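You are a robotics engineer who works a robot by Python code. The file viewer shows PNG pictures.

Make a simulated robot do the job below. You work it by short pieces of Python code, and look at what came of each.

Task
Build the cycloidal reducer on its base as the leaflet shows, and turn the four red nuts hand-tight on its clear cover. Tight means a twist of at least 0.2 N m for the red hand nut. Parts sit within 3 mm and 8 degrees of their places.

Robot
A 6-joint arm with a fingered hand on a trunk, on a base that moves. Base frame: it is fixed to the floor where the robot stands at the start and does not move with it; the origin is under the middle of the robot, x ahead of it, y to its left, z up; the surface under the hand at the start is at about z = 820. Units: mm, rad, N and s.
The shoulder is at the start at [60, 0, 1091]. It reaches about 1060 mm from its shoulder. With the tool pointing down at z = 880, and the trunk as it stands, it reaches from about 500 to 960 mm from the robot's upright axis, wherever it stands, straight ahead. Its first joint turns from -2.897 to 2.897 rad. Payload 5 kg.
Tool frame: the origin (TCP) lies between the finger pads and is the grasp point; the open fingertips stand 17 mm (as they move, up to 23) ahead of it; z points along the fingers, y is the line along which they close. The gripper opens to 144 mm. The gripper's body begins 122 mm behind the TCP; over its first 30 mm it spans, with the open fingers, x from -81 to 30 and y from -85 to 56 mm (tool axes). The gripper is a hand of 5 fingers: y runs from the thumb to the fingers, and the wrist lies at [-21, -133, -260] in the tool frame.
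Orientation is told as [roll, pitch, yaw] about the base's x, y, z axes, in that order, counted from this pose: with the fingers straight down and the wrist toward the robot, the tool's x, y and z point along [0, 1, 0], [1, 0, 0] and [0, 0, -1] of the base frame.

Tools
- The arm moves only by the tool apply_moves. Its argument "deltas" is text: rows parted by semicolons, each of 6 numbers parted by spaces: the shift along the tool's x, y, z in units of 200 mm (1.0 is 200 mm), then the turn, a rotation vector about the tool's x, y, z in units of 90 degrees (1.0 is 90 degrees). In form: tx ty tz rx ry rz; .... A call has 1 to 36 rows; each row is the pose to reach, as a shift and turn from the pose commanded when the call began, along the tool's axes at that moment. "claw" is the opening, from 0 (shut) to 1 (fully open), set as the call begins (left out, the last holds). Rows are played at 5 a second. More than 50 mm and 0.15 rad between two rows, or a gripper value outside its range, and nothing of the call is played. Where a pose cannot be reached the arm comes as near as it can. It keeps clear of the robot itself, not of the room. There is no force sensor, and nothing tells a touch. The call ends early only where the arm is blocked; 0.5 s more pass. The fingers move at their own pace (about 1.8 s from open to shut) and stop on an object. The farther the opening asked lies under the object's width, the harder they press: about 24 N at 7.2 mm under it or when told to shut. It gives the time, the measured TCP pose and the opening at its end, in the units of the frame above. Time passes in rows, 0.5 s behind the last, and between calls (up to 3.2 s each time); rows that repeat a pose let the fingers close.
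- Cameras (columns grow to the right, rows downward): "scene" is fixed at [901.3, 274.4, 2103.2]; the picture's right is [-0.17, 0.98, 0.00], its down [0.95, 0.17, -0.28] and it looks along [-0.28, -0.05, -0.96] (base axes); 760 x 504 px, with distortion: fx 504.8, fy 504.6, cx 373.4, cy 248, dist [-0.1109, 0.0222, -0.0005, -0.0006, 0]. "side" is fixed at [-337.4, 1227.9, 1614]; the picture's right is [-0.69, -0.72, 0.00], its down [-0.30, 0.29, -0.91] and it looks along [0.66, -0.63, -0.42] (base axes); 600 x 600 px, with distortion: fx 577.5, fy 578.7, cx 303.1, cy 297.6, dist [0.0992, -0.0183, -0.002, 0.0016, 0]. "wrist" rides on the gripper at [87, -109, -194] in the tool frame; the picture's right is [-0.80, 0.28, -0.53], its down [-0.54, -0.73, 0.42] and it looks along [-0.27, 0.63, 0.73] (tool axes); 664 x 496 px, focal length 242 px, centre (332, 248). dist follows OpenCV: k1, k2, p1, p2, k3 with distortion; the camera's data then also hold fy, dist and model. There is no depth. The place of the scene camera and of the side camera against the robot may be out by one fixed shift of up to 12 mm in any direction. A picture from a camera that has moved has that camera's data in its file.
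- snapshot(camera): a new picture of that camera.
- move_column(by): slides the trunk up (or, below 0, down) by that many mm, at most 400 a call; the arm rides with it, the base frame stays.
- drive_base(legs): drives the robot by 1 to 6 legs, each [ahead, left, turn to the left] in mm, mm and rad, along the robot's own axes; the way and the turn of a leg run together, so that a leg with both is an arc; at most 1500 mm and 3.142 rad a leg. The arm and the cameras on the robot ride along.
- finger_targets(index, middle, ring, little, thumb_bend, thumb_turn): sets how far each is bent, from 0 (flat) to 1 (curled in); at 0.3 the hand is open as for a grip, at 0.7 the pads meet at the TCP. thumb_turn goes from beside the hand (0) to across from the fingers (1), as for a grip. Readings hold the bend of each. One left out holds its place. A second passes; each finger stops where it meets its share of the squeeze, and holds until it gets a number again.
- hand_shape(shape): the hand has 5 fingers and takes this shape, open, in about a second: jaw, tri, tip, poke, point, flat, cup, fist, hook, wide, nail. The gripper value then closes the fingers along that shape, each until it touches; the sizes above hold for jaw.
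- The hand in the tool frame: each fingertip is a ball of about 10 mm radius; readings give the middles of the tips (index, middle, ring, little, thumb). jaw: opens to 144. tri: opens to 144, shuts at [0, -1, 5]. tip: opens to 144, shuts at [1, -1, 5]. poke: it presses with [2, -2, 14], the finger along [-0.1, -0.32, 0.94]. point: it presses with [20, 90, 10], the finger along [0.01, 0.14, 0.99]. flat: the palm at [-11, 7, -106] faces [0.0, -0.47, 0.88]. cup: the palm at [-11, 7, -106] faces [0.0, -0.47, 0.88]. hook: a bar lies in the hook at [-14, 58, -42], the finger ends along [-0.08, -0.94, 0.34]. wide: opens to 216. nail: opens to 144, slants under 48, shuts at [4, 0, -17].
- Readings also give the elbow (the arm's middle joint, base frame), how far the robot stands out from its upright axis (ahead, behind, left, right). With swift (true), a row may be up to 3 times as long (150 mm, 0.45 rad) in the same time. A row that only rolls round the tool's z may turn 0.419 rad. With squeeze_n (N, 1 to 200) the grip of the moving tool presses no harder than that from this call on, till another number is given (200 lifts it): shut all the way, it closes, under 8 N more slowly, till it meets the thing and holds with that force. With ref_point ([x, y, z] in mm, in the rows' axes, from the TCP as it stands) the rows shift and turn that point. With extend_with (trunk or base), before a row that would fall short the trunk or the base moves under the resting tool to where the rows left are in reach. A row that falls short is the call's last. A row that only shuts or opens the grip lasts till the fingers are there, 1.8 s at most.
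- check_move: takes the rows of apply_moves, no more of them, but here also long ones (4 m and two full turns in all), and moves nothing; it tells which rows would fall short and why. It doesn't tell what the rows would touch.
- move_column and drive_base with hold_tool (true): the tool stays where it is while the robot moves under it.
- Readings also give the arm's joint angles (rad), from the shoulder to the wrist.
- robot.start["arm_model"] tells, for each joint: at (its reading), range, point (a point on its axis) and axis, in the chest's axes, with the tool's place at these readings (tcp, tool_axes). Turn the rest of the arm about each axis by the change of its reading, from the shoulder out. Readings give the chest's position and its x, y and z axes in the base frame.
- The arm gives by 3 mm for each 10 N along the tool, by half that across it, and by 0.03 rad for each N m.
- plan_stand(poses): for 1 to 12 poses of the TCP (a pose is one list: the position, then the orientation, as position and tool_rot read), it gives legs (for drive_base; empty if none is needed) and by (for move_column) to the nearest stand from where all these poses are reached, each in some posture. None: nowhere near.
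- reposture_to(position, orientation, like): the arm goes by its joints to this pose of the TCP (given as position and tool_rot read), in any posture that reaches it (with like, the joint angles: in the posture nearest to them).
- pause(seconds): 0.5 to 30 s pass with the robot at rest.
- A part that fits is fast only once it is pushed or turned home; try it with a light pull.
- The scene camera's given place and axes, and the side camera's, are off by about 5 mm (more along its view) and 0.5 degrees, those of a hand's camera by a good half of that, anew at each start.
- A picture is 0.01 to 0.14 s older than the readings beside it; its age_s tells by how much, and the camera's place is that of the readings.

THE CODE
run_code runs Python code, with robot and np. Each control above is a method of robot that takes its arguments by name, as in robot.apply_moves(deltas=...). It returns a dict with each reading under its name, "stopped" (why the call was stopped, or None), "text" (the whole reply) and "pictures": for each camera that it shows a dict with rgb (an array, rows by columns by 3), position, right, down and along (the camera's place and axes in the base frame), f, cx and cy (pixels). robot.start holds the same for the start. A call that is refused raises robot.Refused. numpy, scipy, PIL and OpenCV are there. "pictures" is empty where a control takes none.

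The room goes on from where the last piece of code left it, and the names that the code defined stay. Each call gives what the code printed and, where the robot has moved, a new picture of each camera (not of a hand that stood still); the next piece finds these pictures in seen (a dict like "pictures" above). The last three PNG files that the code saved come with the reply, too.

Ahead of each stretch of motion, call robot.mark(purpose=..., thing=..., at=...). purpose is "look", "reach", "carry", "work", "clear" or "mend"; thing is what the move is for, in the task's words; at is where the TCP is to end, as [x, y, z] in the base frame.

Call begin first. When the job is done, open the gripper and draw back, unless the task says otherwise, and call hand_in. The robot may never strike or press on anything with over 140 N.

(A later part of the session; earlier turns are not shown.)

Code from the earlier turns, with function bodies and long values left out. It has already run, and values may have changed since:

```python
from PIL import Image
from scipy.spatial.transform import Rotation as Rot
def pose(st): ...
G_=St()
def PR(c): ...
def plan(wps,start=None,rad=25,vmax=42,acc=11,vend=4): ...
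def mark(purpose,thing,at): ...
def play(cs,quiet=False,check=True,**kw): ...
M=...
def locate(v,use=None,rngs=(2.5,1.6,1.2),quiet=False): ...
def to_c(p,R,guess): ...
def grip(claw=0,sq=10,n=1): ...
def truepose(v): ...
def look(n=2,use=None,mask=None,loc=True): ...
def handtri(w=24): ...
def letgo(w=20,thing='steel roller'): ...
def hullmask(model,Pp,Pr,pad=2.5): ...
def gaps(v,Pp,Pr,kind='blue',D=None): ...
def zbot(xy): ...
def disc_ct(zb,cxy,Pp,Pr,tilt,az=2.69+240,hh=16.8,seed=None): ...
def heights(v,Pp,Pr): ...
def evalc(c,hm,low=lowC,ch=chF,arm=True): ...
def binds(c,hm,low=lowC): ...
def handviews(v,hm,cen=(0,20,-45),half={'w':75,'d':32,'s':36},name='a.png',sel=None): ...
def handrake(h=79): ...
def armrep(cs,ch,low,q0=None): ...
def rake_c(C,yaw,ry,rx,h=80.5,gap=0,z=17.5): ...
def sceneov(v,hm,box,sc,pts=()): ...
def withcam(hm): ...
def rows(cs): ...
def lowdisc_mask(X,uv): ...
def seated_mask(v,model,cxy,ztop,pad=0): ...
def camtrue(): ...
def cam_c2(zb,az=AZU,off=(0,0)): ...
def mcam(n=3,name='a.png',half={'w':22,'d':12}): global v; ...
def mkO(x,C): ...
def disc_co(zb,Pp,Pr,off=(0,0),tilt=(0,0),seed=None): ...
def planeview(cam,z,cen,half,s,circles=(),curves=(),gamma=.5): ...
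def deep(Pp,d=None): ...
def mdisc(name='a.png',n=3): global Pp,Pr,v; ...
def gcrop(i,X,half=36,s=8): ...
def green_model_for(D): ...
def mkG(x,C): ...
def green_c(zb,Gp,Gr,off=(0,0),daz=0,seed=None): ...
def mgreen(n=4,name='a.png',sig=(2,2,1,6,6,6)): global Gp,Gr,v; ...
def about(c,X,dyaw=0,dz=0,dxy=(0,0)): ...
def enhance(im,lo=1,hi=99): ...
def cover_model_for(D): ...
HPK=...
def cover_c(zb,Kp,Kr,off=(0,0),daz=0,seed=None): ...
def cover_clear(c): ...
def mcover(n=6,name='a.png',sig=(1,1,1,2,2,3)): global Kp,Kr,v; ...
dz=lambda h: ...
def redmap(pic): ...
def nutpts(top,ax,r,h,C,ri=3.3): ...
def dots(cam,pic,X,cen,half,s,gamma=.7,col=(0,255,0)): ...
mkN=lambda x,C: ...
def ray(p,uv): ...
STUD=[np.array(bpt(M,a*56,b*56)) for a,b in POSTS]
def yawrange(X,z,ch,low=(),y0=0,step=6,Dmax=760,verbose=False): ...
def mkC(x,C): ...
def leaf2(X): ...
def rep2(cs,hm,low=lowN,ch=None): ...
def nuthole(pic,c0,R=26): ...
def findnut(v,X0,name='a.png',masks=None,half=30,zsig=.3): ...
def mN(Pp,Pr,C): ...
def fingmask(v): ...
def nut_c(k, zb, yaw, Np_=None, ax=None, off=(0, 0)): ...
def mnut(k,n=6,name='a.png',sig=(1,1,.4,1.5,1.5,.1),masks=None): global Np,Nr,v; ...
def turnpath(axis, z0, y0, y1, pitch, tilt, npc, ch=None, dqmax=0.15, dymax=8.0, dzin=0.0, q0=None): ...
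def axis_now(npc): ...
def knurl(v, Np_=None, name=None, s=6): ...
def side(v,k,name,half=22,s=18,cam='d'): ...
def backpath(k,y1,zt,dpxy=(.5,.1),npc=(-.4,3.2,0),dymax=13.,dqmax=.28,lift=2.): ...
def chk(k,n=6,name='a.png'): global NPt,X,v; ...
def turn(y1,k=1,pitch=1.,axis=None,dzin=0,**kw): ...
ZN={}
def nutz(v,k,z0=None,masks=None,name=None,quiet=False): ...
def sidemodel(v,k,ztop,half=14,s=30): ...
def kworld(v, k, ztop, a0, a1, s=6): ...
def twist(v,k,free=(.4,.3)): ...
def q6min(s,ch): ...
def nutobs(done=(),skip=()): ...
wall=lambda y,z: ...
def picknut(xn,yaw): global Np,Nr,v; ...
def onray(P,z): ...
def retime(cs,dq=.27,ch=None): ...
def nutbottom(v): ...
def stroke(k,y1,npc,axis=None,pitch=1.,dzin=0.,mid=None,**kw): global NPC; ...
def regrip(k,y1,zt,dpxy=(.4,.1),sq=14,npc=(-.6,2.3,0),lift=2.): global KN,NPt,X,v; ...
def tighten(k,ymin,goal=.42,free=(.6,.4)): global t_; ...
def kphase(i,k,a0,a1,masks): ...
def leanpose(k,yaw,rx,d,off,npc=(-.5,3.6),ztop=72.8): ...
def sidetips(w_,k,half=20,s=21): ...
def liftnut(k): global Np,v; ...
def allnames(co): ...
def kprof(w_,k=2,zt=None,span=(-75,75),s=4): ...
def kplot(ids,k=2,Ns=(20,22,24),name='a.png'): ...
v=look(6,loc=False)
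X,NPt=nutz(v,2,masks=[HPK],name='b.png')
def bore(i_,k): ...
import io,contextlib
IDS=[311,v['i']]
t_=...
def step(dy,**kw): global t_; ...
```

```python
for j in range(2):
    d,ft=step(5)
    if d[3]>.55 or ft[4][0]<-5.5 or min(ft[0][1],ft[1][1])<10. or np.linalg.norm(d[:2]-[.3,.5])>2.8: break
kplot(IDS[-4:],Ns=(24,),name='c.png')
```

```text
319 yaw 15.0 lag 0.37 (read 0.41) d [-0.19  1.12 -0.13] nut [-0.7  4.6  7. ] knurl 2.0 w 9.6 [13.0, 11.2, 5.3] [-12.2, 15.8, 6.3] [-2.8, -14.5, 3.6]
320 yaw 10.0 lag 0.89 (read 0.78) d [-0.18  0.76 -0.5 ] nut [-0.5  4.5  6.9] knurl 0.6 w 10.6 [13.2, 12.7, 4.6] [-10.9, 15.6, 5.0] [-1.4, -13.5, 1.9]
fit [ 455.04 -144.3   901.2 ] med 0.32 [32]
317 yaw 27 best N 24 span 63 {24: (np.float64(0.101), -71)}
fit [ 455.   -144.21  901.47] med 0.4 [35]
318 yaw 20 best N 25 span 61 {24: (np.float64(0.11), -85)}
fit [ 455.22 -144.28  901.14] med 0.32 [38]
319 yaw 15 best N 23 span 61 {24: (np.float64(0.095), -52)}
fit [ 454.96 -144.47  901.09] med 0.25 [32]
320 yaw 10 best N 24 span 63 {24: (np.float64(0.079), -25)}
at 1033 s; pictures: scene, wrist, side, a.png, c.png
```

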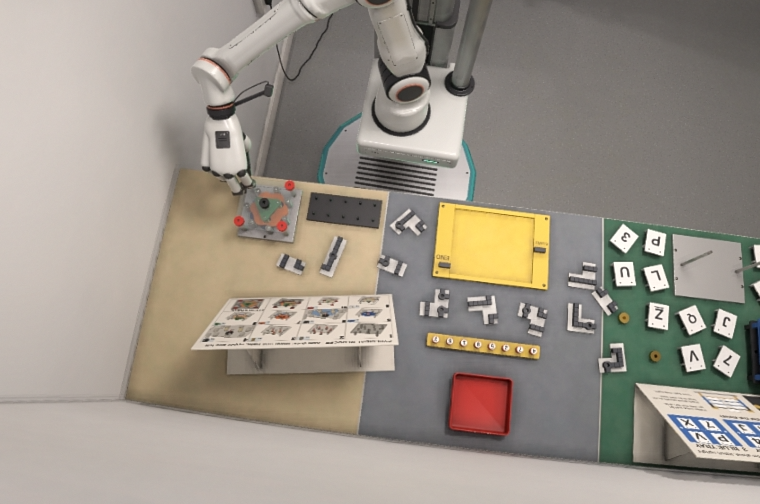

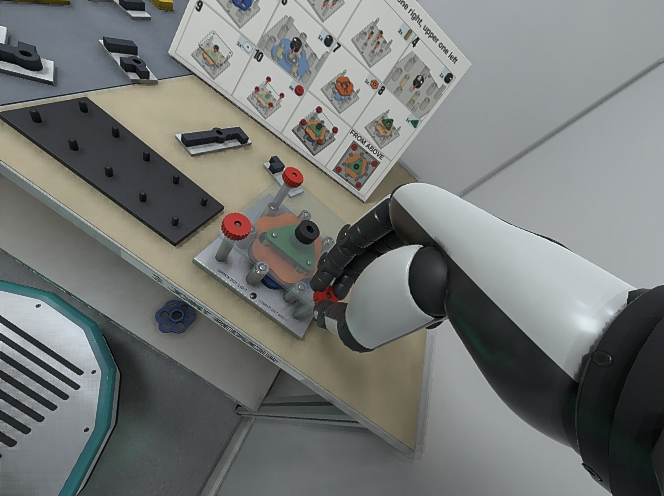

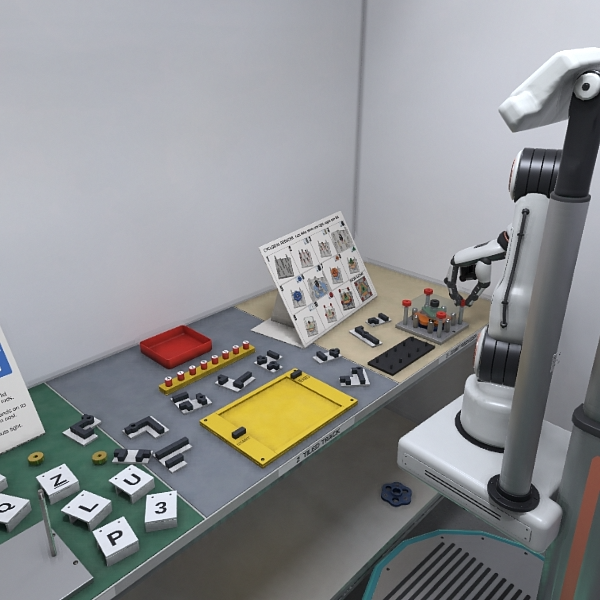

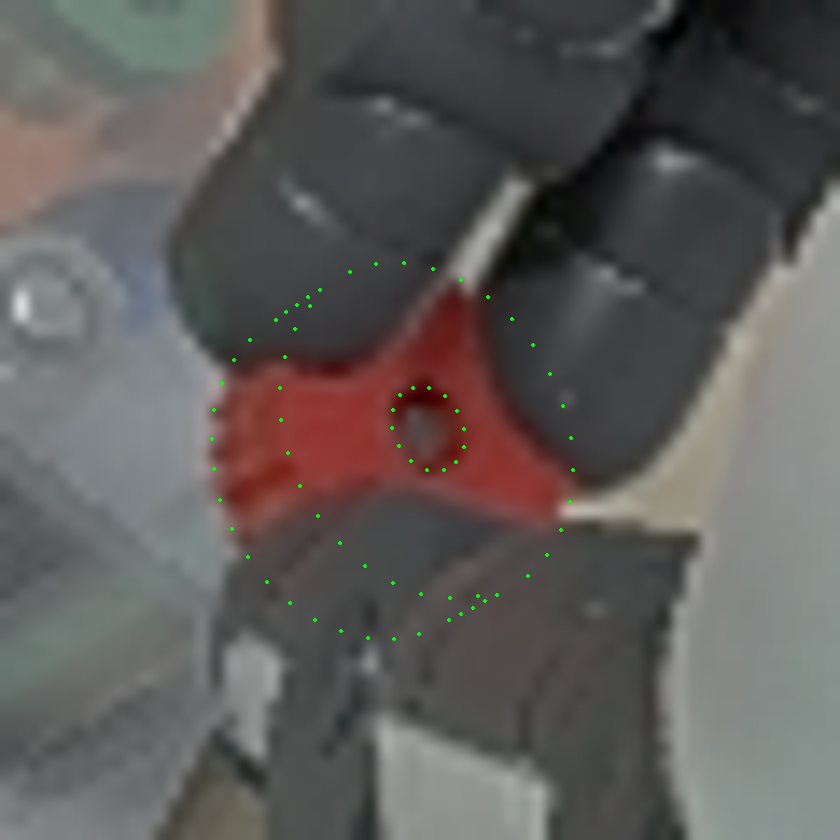

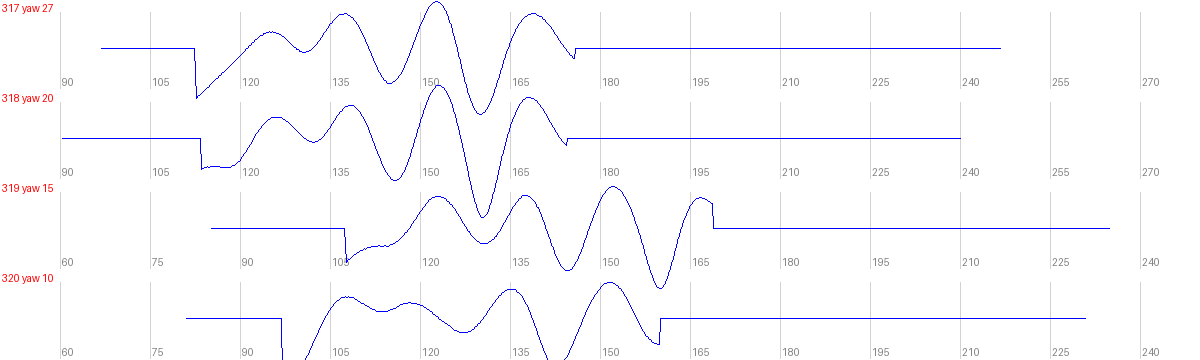

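```python
v_t=v;pa,Ra=truepose(v_t)
letgo(42,'red nut')
v=look(8,loc=False);v['mask']=[HPK];locate(v);X,NPt=nutz(v,2,masks=[HPK],name='a.png');IDS.append(v['i']);pb,Rb=truepose(v)
print('spring back',to_c(pb,Rb,G_.c)-to_c(pa,Ra,G_.c))
kplot([311]+IDS[-3:],Ns=(24,),name='c.png')
```

```text
t 1034.3 v 320 cmd [ 450.23 -145.67  908.23   10.      0.     -3.  ] err [-0.73  0.87 -1.23] [ 0.2  -0.12 -0.08] w 42.2 stop None q [1.169, 0.099, 0.0, 2.049, 0.518, 1.176, -2.14] chest [76.8, 212.8, 1002.9]
locate n 361 med 0.11 dp [ 0.85 -0.13  0.66] [ 0.04 -0.02 -0.  ]
fit [ 455.19 -144.56  901.02] med 0.32 [63]
v 321 yaw 10 nut top 73.14 miss [0.06 0.13] in tool [-0.3   4.13  6.69] true-cmd [ 0.29  0.7  -0.47 -0.07  0.2  -0.15]
spring back [ 0.47 -0.06  0.02 -0.96  0.03  0.04]
fit [ 455.19 -144.53  901.24] med 0.24 [62]
311 yaw 61 best N 22 span 150 {24: (np.float64(0.048), -59)}
fit [ 455.16 -144.26  901.23] med 0.33 [38]
319 yaw 15 best N 23 span 62 {24: (np.float64(0.094), -52)}
fit [ 454.93 -144.46  901.15] med 0.26 [32]
320 yaw 10 best N 24 span 63 {24: (np.float64(0.078), -25)}
fit [ 455.15 -144.54  901.08] med 0.33 [63]
321 yaw 10 best N 23 span 150 {24: (np.float64(0.035), -1)}
at 1034 s; pictures: scene, wrist, side, a.png, c.png
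```

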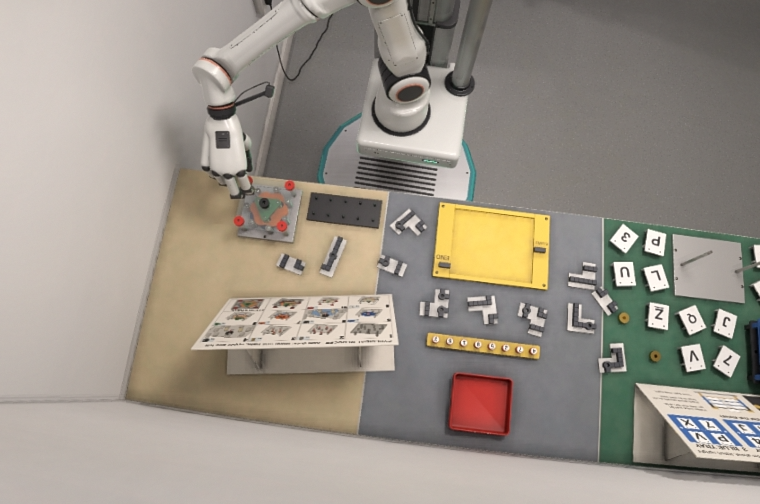

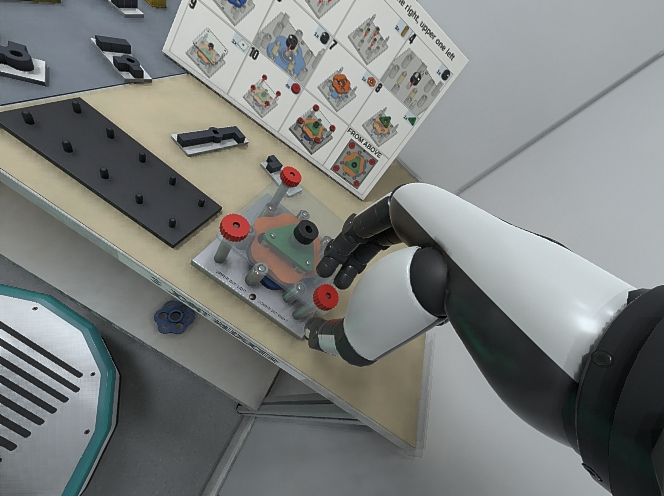

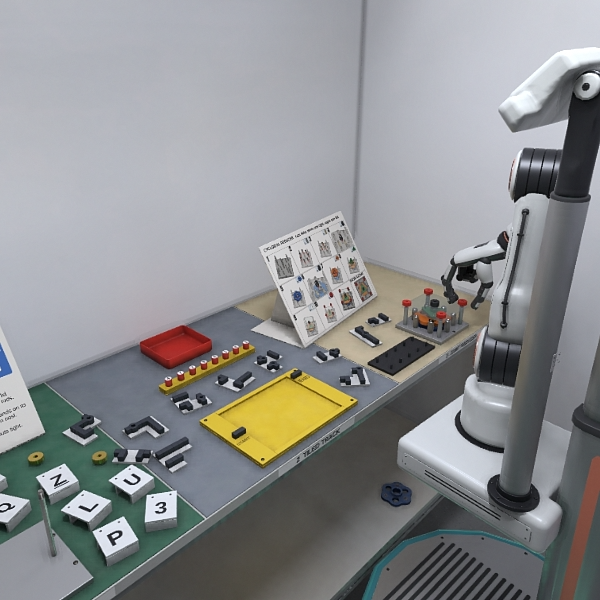

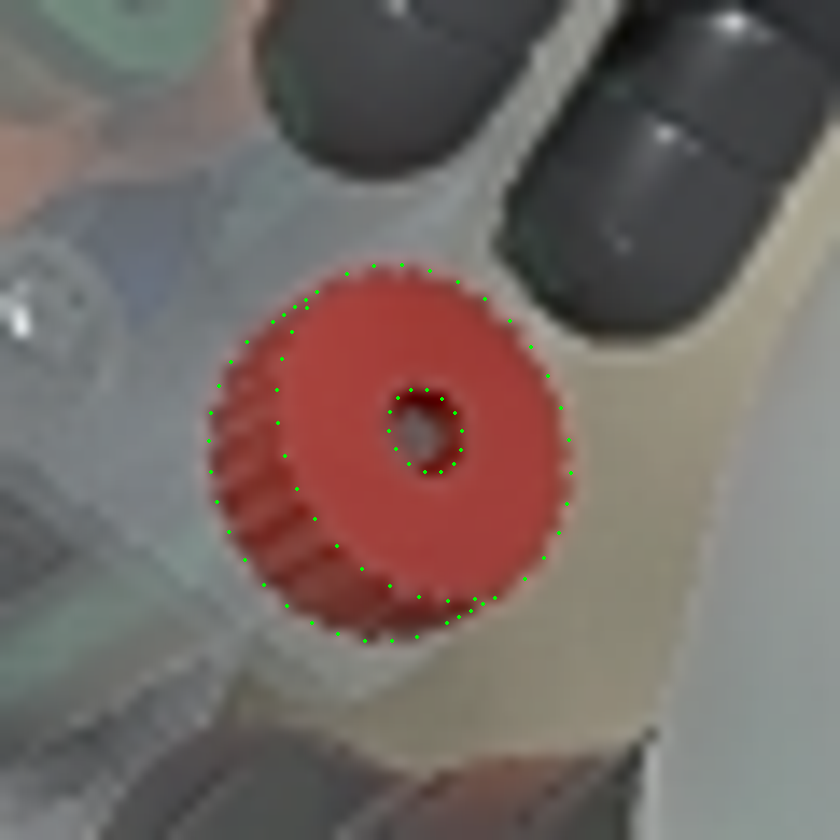

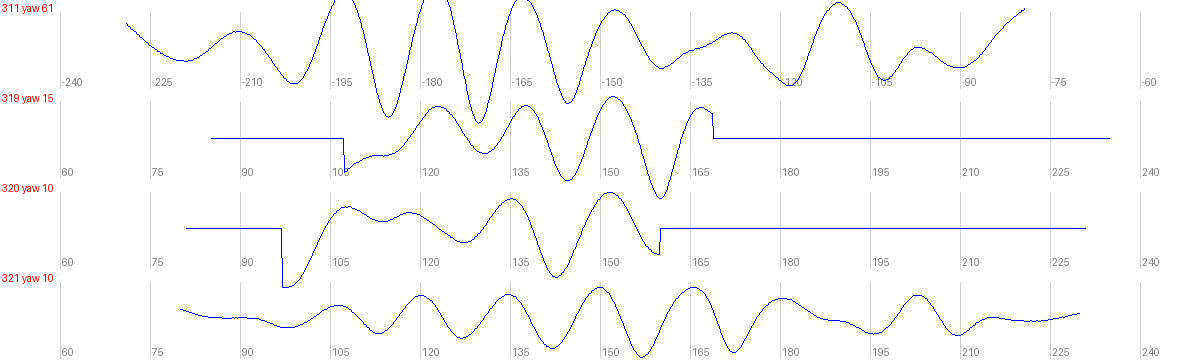

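```python
c0=G_.c.copy();tg=np.array([415.,-110,1040,0,0,0]);low=nutobs((0,1,2,3),())
cs=retime(plan([c0+dz(55),tg],rad=30,vmax=36,acc=10));n0=next(i for i,c in enumerate(cs) if c[2]>c0[2]+30)+1
print(len(cs),n0);Q=rep2(cs,handtri(42),low)
mark('clear','red nut',tg)
play(cs[:n0]);play(cs[n0:],claw=1.)
v=look(8,loc=False)
Image.fromarray(v['w']['rgb'].astype(np.uint8)).crop((150,150,450,450)).resize((1000,1000),Image.BICUBIC).save('a.png')
Image.fromarray(v['s']['rgb'].astype(np.uint8)).crop((190,140,430,380)).resize((960,960),Image.BICUBIC).save('b.png')
Image.fromarray(v['d']['rgb'].astype(np.uint8)).crop((360,240,500,380)).resize((980,980),Image.BICUBIC).save('c.png')
```

```text
9 3
hand [8, 21, 38, 54, 70, 89, 105, 116, 122]
D [470, 476, 482, 483, 482, 478, 477, 477, 477]
arm [163, 164, 167, 174, 185, 201, 215, 224, 229]
max dq [0.   0.06 0.   0.02 0.04 0.04 0.07] min [ 1.17 -0.21  0.    1.99  0.27  1.19 -2.12] max [ 1.17  0.09  0.    2.03  0.5   1.35 -1.77]
t 1035.4 v 321 cmd [ 448.97 -144.4   952.49    9.64    0.     -2.89] err [-1.07  0.8   0.01] [ 0.03  0.15 -0.19] w 41.2 stop None q [1.168, 0.035, 0.0, 2.002, 0.438, 1.257, -2.061] chest [76.8, 212.8, 1002.9]
t 1037.0 v 321 cmd [ 415. -110. 1040.    0.    0.    0.] err [-0.2  0.6 -0.6] [0.06 0.11 0.11] w 139.2 stop None q [1.173, -0.211, 0.0, 2.016, 0.271, 1.356, -1.775] chest [77.3, 212.9, 1003.2]
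at 1037 s; pictures: scene, wrist, side, a.png, b.png, c.png
```

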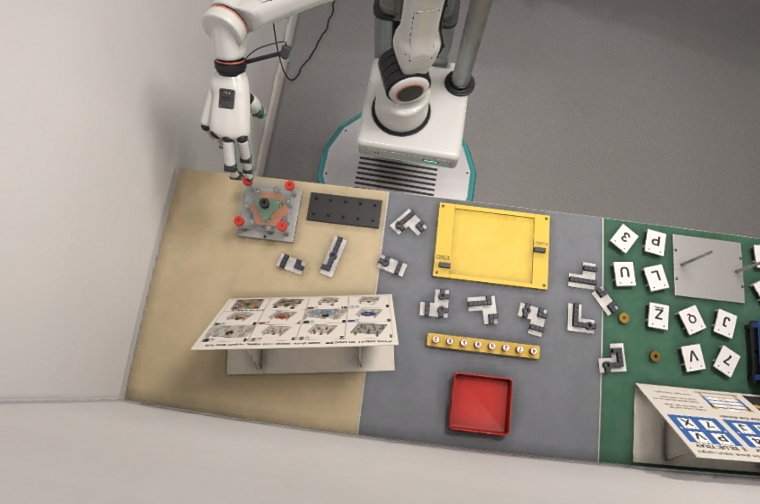

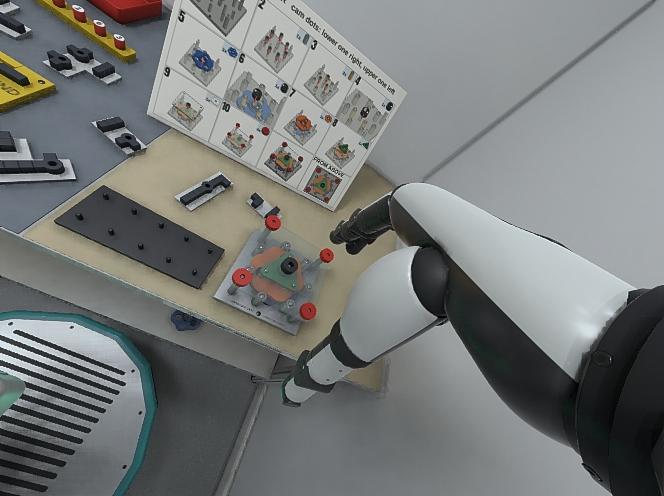

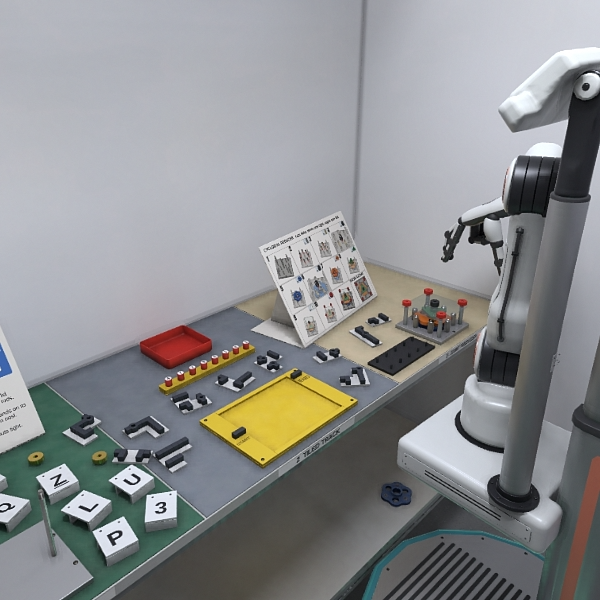

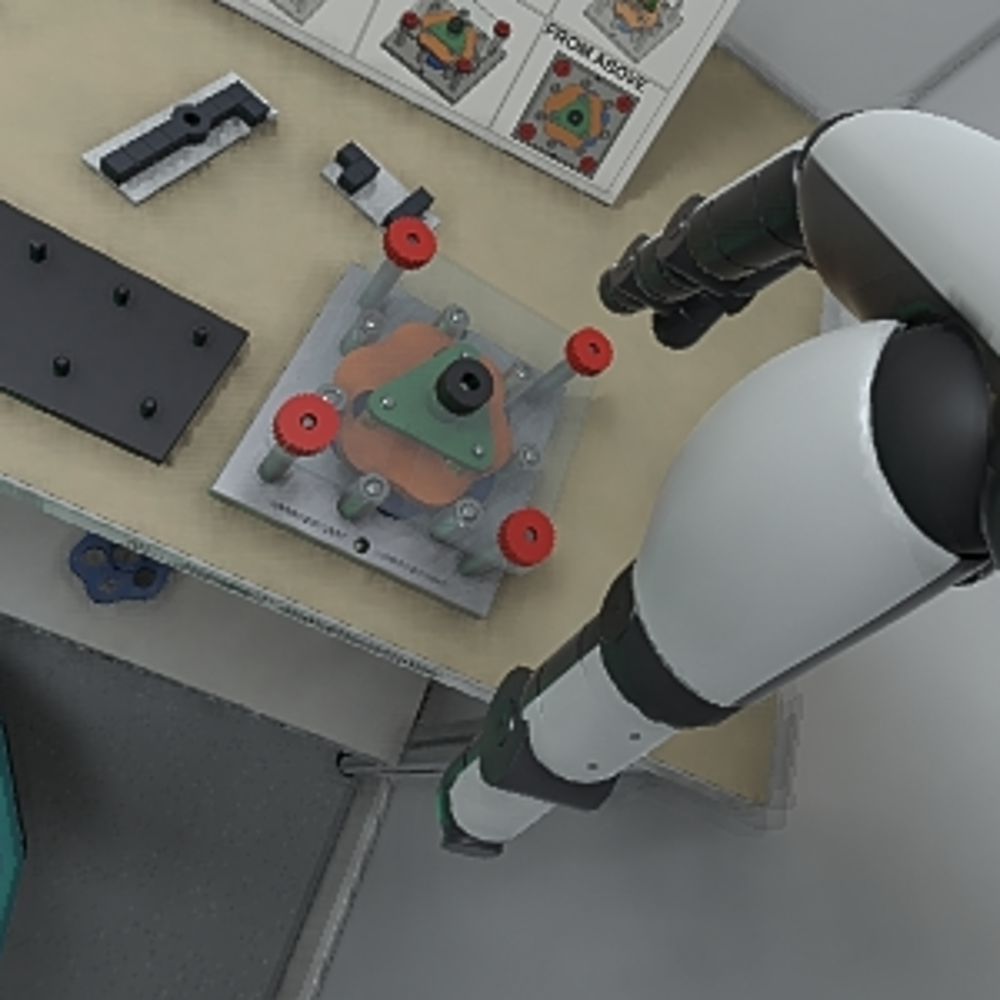

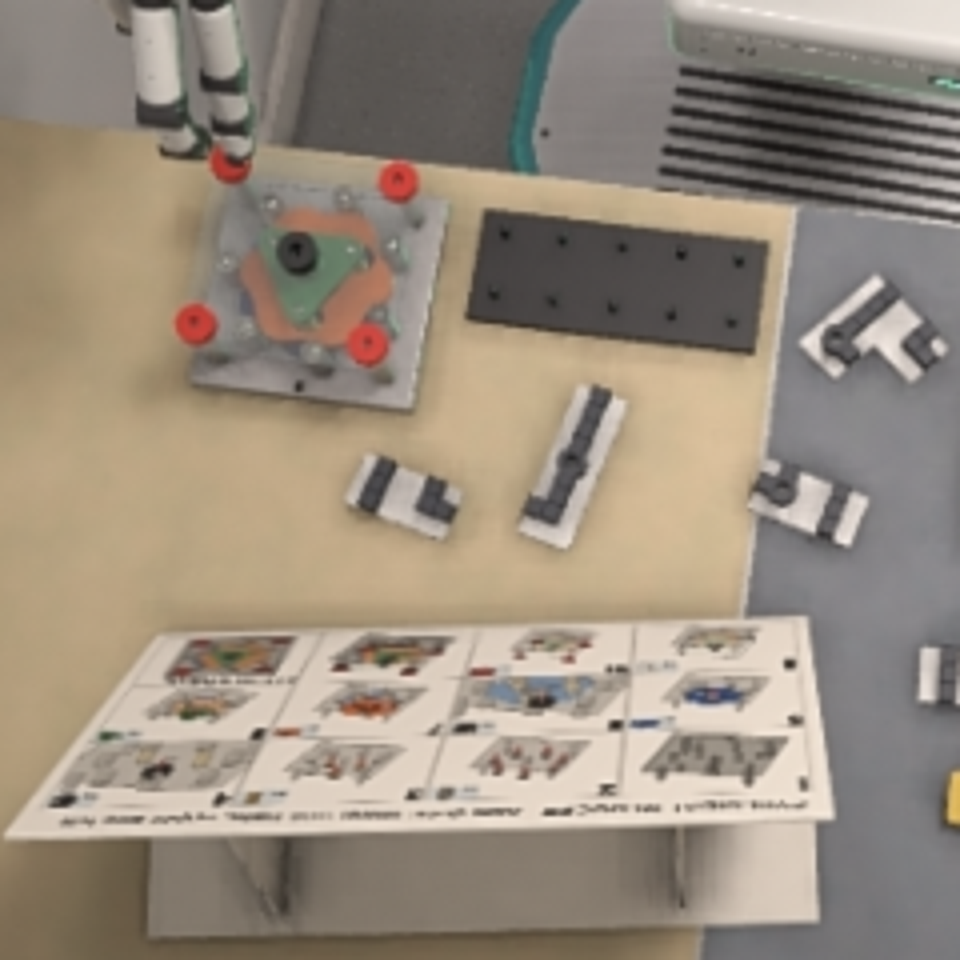

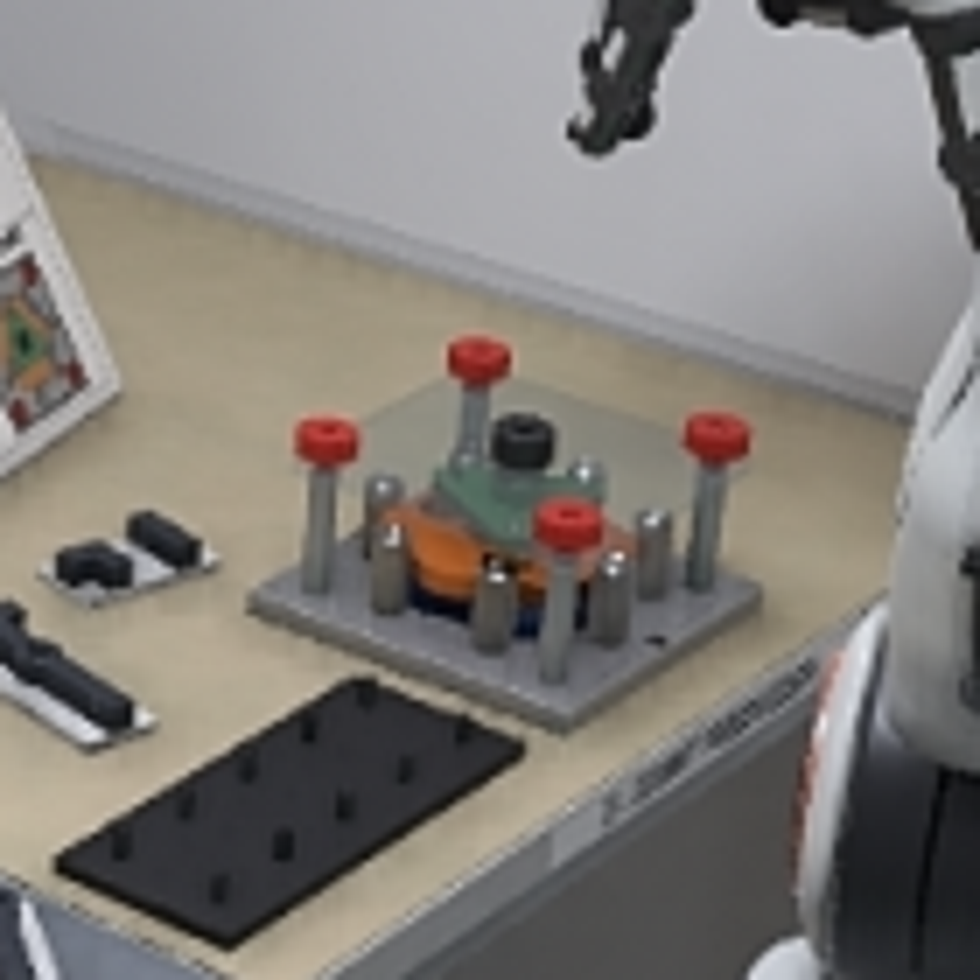

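```python
with contextlib.redirect_stdout(io.StringIO()):
    v['mask']=[];
    try: locate(v)
    except Exception as e_: pass
    out=[]
    for k in range(4):
        ZN[k]=M['bz']+73;X_,_=nutz(v,k,masks=[],quiet=True);out.append((k,round(X_[2]-M['bz'],1),(X_[:2]-STUD[k]).round(1)))
print(out)
ids=[i_ for i_ in [224,226,227,228,229,230,231,232,235,236,242,243,244,245,246,247] if 'p0' in G_.views[i_]]
for i_ in ids:
    with contextlib.redirect_stdout(io.StringIO()): a,g,wg=kprof(G_.views[i_],3,span=(-62,-5))
    ph=np.sum(g*np.exp(-1j*24*np.radians(a)));w_=G_.views[i_];d=to_c(*truepose(w_),w_['c'])-w_['c']
    print(i_,'yaw %.0f'%w_['c'][3],'w',w_['st']['width'],'lag %.2f'%d[3],'knurl %.1f'%((-np.degrees(np.angle(ph))/24)%15),'amp %.3f'%(abs(ph)/max(wg.sum(),1)))
s0=robot.start['pictures']['scene']['rgb'];s1=v['s']['rgb']
Image.fromarray(np.vstack([s0,s1]).astype(np.uint8)).resize((1140,1512)).save('a.png')
```

```text
[(0, np.float64(73.6), array([0. , 0.2])), (1, np.float64(73.4), array([0. , 0.2])), (2, np.float64(73.3), array([0., 0.])), (3, np.float64(73.5), array([0., 0.]))]
224 yaw -149 w 14.9 lag 0.41 knurl 5.5 amp 0.079
226 yaw -182 w 13.6 lag 0.30 knurl 8.9 amp 0.100
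227 yaw -204 w 12.0 lag 0.57 knurl 8.7 amp 0.058
228 yaw -211 w 12.3 lag 0.55 knurl 3.2 amp 0.067
229 yaw -218 w 11.7 lag 0.74 knurl 13.2 amp 0.128
230 yaw -225 w 11.9 lag 0.42 knurl 0.0 amp 0.000
231 yaw -236 w 8.2 lag 0.42 knurl 0.0 amp 0.000
232 yaw -200 w 38.9 lag -0.08 knurl 8.4 amp 0.072
235 yaw -216 w 40.6 lag -0.02 knurl 13.2 amp 0.077
236 yaw -166 w 40.3 lag -0.00 knurl 13.2 amp 0.116
242 yaw -146 w 39.5 lag 0.09 knurl 5.4 amp 0.074
243 yaw -146 w 16.3 lag -0.06 knurl 4.6 amp 0.067
244 yaw -160 w 14.1 lag 0.06 knurl 4.6 amp 0.085
245 yaw -168 w 13.6 lag 0.57 knurl 5.8 amp 0.105
246 yaw -173 w 14.0 lag 0.56 knurl 9.0 amp 0.102
247 yaw -173 w 39.1 lag 0.22 knurl 5.8 amp 0.066
at 1037 s; pictures: a.png
```

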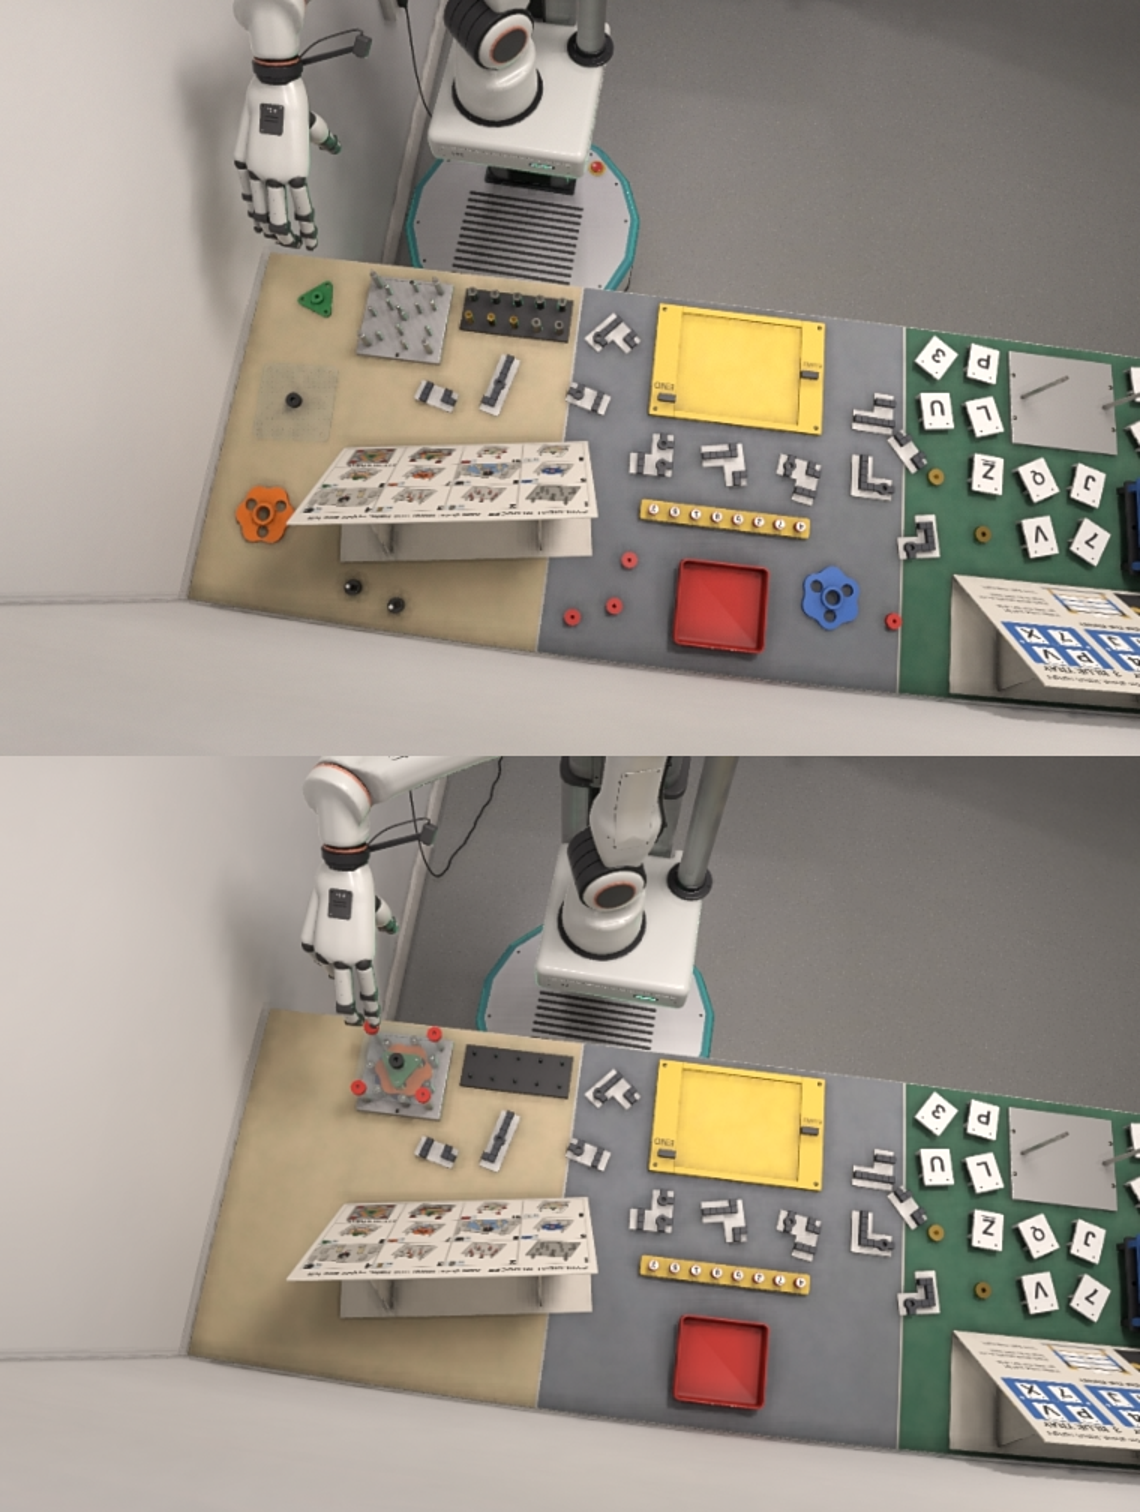

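Request:
hand_in()

```text
Handed in.
```

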